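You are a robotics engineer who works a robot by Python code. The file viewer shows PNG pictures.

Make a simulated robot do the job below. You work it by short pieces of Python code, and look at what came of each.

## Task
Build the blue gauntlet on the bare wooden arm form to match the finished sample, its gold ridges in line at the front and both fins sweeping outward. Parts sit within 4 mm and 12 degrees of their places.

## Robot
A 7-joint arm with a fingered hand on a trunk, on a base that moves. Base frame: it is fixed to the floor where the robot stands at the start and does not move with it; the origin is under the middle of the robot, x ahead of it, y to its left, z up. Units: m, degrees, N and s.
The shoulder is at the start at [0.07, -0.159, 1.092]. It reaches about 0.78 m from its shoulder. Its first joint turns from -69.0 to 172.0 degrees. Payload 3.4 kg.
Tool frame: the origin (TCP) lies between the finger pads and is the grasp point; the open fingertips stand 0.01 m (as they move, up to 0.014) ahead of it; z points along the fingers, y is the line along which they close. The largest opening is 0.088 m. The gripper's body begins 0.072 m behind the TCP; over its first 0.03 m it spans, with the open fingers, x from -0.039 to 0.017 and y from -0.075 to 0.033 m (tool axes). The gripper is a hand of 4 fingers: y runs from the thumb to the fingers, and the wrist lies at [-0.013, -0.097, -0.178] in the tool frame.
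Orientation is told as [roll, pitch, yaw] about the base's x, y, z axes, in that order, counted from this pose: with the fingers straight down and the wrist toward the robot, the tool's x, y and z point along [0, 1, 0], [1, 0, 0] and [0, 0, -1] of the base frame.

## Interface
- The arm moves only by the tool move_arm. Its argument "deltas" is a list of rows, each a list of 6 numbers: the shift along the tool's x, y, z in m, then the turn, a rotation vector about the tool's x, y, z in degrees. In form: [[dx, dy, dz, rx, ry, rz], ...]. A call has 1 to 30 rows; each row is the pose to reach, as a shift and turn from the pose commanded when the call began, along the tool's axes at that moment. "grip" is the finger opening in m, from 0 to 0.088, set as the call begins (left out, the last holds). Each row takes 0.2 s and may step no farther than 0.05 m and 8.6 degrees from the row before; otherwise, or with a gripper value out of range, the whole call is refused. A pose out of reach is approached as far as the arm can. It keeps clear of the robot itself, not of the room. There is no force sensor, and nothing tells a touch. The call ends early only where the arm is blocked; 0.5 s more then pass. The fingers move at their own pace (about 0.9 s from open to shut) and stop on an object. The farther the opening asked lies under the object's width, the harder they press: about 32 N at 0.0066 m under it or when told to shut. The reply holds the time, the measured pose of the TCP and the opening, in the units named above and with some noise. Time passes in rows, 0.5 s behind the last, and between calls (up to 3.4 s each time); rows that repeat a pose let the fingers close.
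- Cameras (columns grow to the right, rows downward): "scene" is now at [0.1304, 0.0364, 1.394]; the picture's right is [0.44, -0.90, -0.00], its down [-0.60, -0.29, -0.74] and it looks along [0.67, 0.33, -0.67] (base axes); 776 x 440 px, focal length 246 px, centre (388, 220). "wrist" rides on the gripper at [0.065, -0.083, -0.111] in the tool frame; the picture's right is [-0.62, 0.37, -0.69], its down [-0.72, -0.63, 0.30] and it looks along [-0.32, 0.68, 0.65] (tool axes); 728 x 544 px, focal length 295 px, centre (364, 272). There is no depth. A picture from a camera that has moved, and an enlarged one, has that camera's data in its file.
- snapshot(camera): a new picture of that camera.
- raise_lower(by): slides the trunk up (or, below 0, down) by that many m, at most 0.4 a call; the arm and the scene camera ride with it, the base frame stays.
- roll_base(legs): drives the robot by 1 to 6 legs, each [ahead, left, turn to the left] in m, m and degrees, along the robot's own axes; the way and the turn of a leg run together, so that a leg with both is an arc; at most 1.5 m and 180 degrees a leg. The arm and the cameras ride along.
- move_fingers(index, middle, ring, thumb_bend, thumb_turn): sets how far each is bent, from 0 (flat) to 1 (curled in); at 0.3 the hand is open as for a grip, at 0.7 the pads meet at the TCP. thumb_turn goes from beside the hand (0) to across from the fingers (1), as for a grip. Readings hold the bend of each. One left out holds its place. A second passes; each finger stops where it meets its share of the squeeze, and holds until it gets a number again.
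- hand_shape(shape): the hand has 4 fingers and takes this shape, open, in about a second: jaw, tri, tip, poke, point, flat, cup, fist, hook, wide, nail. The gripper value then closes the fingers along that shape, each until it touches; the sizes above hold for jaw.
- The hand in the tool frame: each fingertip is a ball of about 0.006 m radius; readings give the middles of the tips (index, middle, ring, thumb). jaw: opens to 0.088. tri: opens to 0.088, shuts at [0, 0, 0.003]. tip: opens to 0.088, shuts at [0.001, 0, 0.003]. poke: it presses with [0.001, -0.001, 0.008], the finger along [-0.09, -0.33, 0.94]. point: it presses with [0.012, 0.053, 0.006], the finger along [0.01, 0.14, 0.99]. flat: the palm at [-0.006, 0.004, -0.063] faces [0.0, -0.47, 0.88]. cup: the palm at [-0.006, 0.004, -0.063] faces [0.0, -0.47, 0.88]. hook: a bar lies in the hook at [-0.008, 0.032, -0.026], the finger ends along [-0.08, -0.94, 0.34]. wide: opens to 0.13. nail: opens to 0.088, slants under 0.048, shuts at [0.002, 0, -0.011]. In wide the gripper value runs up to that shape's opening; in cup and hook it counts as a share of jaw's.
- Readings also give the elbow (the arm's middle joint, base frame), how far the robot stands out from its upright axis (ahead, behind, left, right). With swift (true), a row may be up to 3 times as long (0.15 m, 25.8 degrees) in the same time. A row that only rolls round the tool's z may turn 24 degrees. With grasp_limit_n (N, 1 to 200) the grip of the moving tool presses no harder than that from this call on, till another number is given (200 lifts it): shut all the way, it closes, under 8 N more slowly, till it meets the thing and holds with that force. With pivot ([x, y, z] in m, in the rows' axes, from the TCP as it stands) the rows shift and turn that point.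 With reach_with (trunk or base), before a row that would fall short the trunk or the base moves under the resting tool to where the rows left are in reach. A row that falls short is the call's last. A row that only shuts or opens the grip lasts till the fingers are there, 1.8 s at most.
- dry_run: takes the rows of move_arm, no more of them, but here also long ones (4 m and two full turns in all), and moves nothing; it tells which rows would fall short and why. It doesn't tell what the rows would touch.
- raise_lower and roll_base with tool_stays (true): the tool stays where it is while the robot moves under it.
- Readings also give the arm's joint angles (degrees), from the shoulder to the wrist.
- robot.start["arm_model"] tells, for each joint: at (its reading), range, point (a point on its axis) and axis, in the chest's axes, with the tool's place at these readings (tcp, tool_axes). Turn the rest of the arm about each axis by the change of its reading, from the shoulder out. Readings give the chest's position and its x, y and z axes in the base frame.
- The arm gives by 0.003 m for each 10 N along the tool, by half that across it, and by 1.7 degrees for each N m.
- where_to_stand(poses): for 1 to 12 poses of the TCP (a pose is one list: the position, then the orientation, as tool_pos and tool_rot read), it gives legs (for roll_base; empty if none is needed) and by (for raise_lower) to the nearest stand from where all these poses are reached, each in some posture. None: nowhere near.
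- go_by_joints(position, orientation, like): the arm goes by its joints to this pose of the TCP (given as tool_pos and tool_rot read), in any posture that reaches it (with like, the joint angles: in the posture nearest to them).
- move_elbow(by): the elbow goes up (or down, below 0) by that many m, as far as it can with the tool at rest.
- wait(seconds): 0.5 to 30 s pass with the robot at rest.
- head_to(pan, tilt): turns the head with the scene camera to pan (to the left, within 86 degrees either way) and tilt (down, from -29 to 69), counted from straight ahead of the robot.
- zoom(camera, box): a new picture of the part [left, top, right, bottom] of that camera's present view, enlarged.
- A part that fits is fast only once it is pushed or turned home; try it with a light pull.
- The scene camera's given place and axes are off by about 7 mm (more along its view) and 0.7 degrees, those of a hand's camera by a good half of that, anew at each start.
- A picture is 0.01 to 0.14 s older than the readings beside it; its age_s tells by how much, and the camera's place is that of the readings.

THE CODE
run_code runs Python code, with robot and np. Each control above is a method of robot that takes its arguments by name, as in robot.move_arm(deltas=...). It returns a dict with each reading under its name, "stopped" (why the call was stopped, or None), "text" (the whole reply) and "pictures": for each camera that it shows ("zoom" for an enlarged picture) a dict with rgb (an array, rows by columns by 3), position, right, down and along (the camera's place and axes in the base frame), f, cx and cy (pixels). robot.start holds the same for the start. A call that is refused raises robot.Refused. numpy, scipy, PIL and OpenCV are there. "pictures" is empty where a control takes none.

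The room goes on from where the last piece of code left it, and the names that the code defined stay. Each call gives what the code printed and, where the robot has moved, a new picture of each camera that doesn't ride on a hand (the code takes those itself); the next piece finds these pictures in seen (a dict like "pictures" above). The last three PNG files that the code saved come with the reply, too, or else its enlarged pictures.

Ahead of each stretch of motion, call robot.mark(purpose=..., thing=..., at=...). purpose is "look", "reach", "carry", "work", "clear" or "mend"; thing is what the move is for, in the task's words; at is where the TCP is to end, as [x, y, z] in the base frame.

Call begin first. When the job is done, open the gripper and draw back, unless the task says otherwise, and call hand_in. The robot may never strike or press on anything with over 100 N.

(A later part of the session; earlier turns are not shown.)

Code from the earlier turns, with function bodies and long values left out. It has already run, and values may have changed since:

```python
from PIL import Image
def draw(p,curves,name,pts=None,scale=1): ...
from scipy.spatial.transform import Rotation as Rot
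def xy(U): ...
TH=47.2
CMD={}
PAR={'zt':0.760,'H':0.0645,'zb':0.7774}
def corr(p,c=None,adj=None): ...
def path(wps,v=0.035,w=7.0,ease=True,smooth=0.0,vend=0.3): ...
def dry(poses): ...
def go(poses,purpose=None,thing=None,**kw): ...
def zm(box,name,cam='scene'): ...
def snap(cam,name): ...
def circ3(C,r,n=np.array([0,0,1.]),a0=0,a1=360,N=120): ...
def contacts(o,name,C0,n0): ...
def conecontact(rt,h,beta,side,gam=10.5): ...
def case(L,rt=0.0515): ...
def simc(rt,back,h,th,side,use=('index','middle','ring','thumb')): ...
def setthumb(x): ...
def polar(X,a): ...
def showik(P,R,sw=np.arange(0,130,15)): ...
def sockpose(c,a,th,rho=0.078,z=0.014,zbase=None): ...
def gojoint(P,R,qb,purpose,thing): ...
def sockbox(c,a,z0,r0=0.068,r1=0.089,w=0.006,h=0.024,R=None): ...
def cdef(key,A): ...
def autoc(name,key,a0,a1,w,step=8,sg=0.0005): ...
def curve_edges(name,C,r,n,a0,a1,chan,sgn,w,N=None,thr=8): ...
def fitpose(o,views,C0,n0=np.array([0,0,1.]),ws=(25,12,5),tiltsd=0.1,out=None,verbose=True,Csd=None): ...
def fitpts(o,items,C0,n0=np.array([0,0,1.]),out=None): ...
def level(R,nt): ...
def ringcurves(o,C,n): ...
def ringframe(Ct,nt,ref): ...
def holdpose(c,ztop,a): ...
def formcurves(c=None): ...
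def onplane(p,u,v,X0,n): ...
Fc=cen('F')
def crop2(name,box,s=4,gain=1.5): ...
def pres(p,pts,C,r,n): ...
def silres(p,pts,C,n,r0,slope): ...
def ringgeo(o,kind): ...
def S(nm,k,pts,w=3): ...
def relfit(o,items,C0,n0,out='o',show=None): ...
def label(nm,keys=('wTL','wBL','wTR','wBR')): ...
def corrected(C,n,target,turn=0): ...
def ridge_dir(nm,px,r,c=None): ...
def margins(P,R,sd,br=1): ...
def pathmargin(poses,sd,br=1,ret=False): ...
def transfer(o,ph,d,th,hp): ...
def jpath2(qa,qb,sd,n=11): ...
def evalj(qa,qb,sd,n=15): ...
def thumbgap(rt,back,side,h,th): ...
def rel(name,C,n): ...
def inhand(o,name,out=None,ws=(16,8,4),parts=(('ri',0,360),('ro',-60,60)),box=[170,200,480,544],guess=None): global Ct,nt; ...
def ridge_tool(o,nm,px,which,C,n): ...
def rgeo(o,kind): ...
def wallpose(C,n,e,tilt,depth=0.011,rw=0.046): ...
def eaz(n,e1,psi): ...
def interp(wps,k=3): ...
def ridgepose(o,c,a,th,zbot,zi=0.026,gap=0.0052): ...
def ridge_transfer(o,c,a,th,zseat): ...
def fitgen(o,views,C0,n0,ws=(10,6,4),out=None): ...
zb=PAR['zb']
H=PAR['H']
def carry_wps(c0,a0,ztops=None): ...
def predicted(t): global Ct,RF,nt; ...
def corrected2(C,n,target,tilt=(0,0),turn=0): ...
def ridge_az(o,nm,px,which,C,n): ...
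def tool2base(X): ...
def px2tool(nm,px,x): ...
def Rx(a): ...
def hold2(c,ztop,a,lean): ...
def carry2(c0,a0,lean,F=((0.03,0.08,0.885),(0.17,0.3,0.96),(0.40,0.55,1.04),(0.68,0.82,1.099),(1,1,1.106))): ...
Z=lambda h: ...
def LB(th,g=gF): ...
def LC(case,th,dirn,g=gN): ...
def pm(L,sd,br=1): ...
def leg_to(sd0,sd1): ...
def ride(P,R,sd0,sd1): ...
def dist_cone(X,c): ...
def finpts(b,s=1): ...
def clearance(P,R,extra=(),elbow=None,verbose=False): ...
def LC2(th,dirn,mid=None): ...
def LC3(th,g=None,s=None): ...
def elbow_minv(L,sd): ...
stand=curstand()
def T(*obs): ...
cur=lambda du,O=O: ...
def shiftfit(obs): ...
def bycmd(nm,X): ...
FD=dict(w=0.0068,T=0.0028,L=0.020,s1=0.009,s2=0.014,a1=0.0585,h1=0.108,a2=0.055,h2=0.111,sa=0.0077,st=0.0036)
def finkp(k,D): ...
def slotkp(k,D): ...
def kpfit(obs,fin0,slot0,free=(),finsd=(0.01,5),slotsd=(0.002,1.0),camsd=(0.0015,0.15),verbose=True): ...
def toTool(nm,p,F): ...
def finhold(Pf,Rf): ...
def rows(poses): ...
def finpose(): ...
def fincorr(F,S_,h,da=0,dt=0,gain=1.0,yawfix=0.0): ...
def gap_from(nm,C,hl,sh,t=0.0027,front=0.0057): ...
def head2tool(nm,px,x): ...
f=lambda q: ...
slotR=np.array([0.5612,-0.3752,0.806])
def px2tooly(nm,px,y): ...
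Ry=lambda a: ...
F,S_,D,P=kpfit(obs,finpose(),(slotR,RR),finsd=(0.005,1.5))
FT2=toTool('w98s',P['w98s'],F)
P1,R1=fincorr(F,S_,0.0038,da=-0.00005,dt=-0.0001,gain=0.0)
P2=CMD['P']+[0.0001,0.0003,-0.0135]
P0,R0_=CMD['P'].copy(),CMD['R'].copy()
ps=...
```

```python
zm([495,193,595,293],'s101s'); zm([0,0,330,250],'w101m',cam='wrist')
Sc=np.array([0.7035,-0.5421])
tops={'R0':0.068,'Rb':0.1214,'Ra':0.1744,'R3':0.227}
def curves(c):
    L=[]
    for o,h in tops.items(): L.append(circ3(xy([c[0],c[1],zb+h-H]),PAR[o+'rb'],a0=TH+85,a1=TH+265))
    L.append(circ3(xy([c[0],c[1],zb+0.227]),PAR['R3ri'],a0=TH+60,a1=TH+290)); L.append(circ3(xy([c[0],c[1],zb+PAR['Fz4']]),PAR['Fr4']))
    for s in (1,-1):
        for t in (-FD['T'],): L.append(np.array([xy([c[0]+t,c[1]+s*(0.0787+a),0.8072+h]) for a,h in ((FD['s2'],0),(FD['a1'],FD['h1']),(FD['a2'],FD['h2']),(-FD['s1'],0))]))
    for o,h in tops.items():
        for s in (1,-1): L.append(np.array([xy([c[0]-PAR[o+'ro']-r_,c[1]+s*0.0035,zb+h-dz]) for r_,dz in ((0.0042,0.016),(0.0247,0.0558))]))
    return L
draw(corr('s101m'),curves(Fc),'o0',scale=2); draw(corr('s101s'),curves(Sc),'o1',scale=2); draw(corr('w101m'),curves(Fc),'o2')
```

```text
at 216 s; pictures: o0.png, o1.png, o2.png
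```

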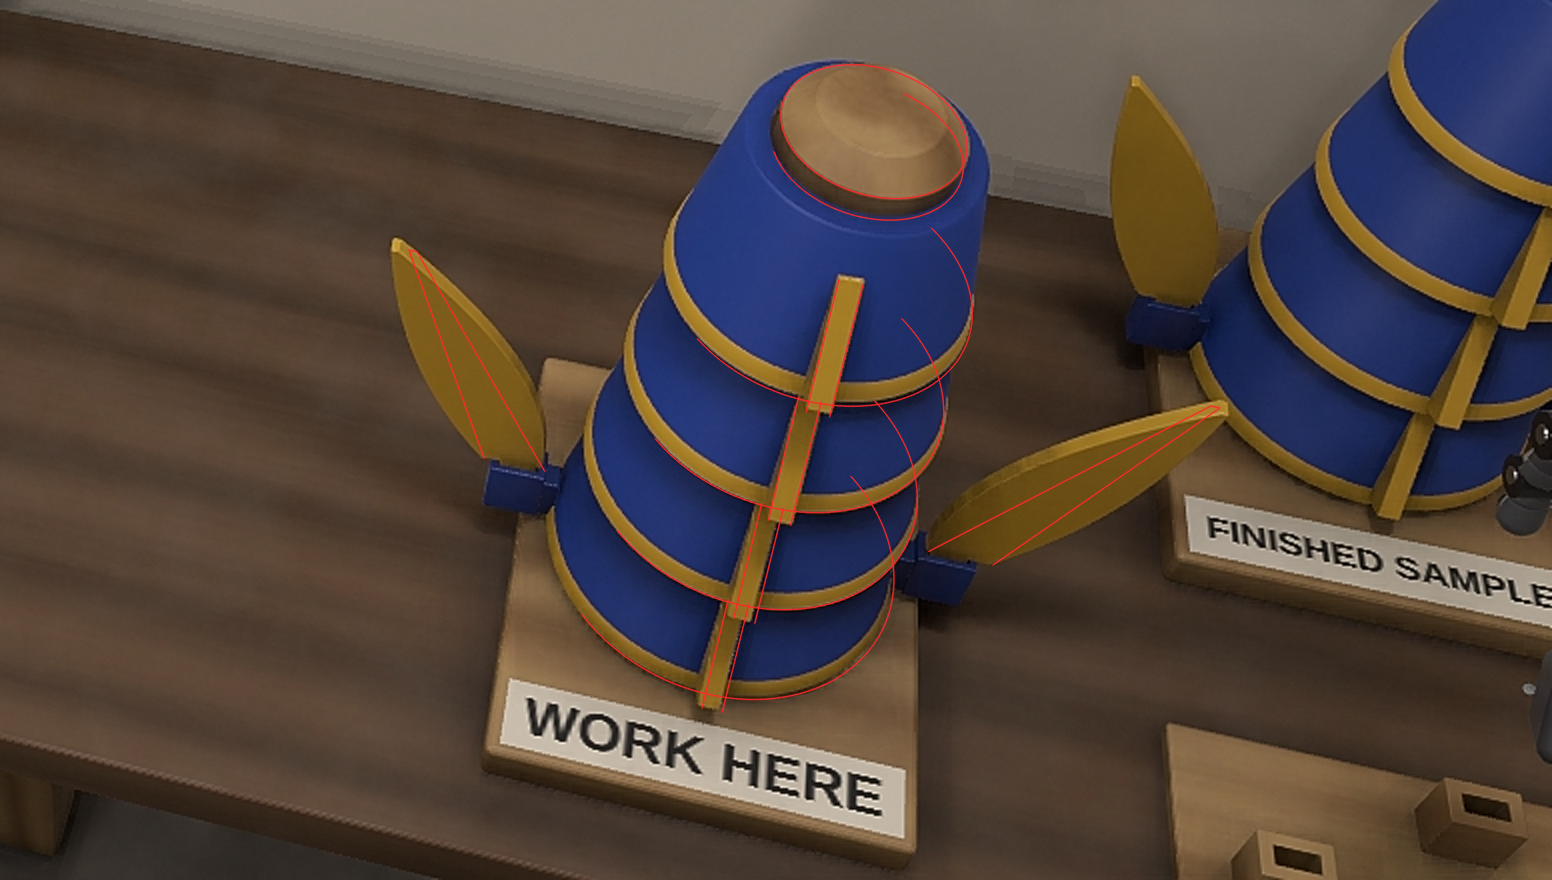

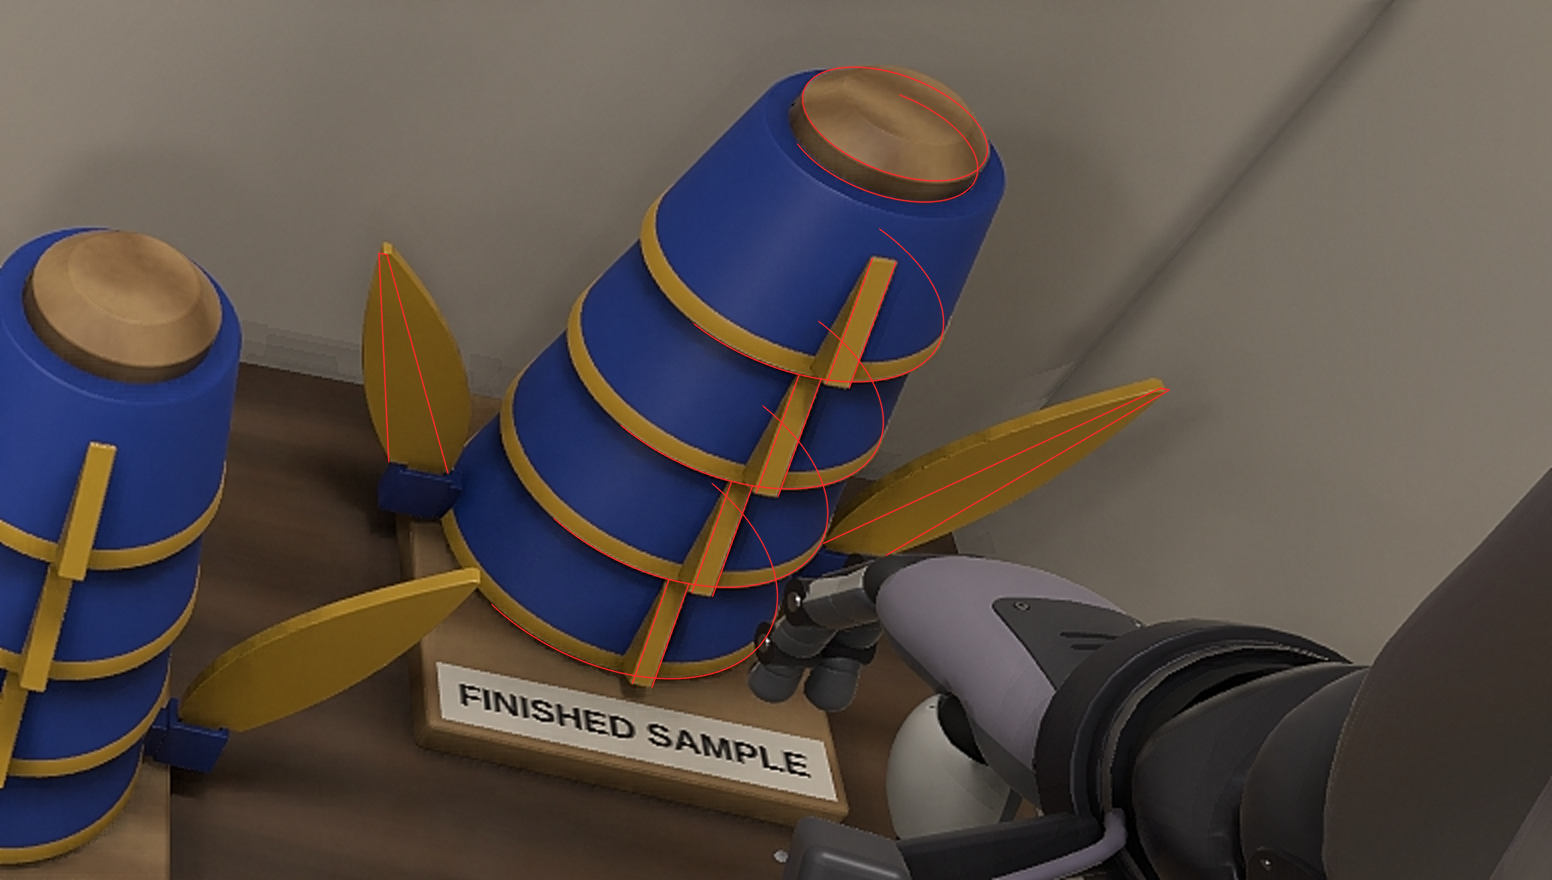

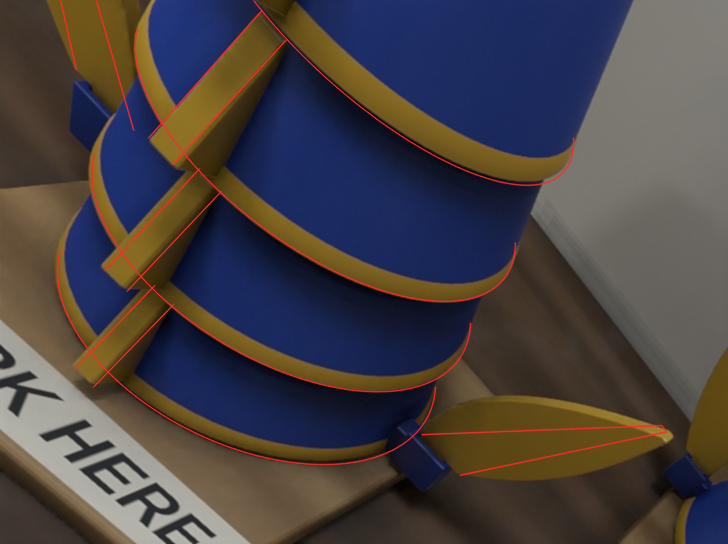

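Request:
hand_in()

```text
Handed in.
```

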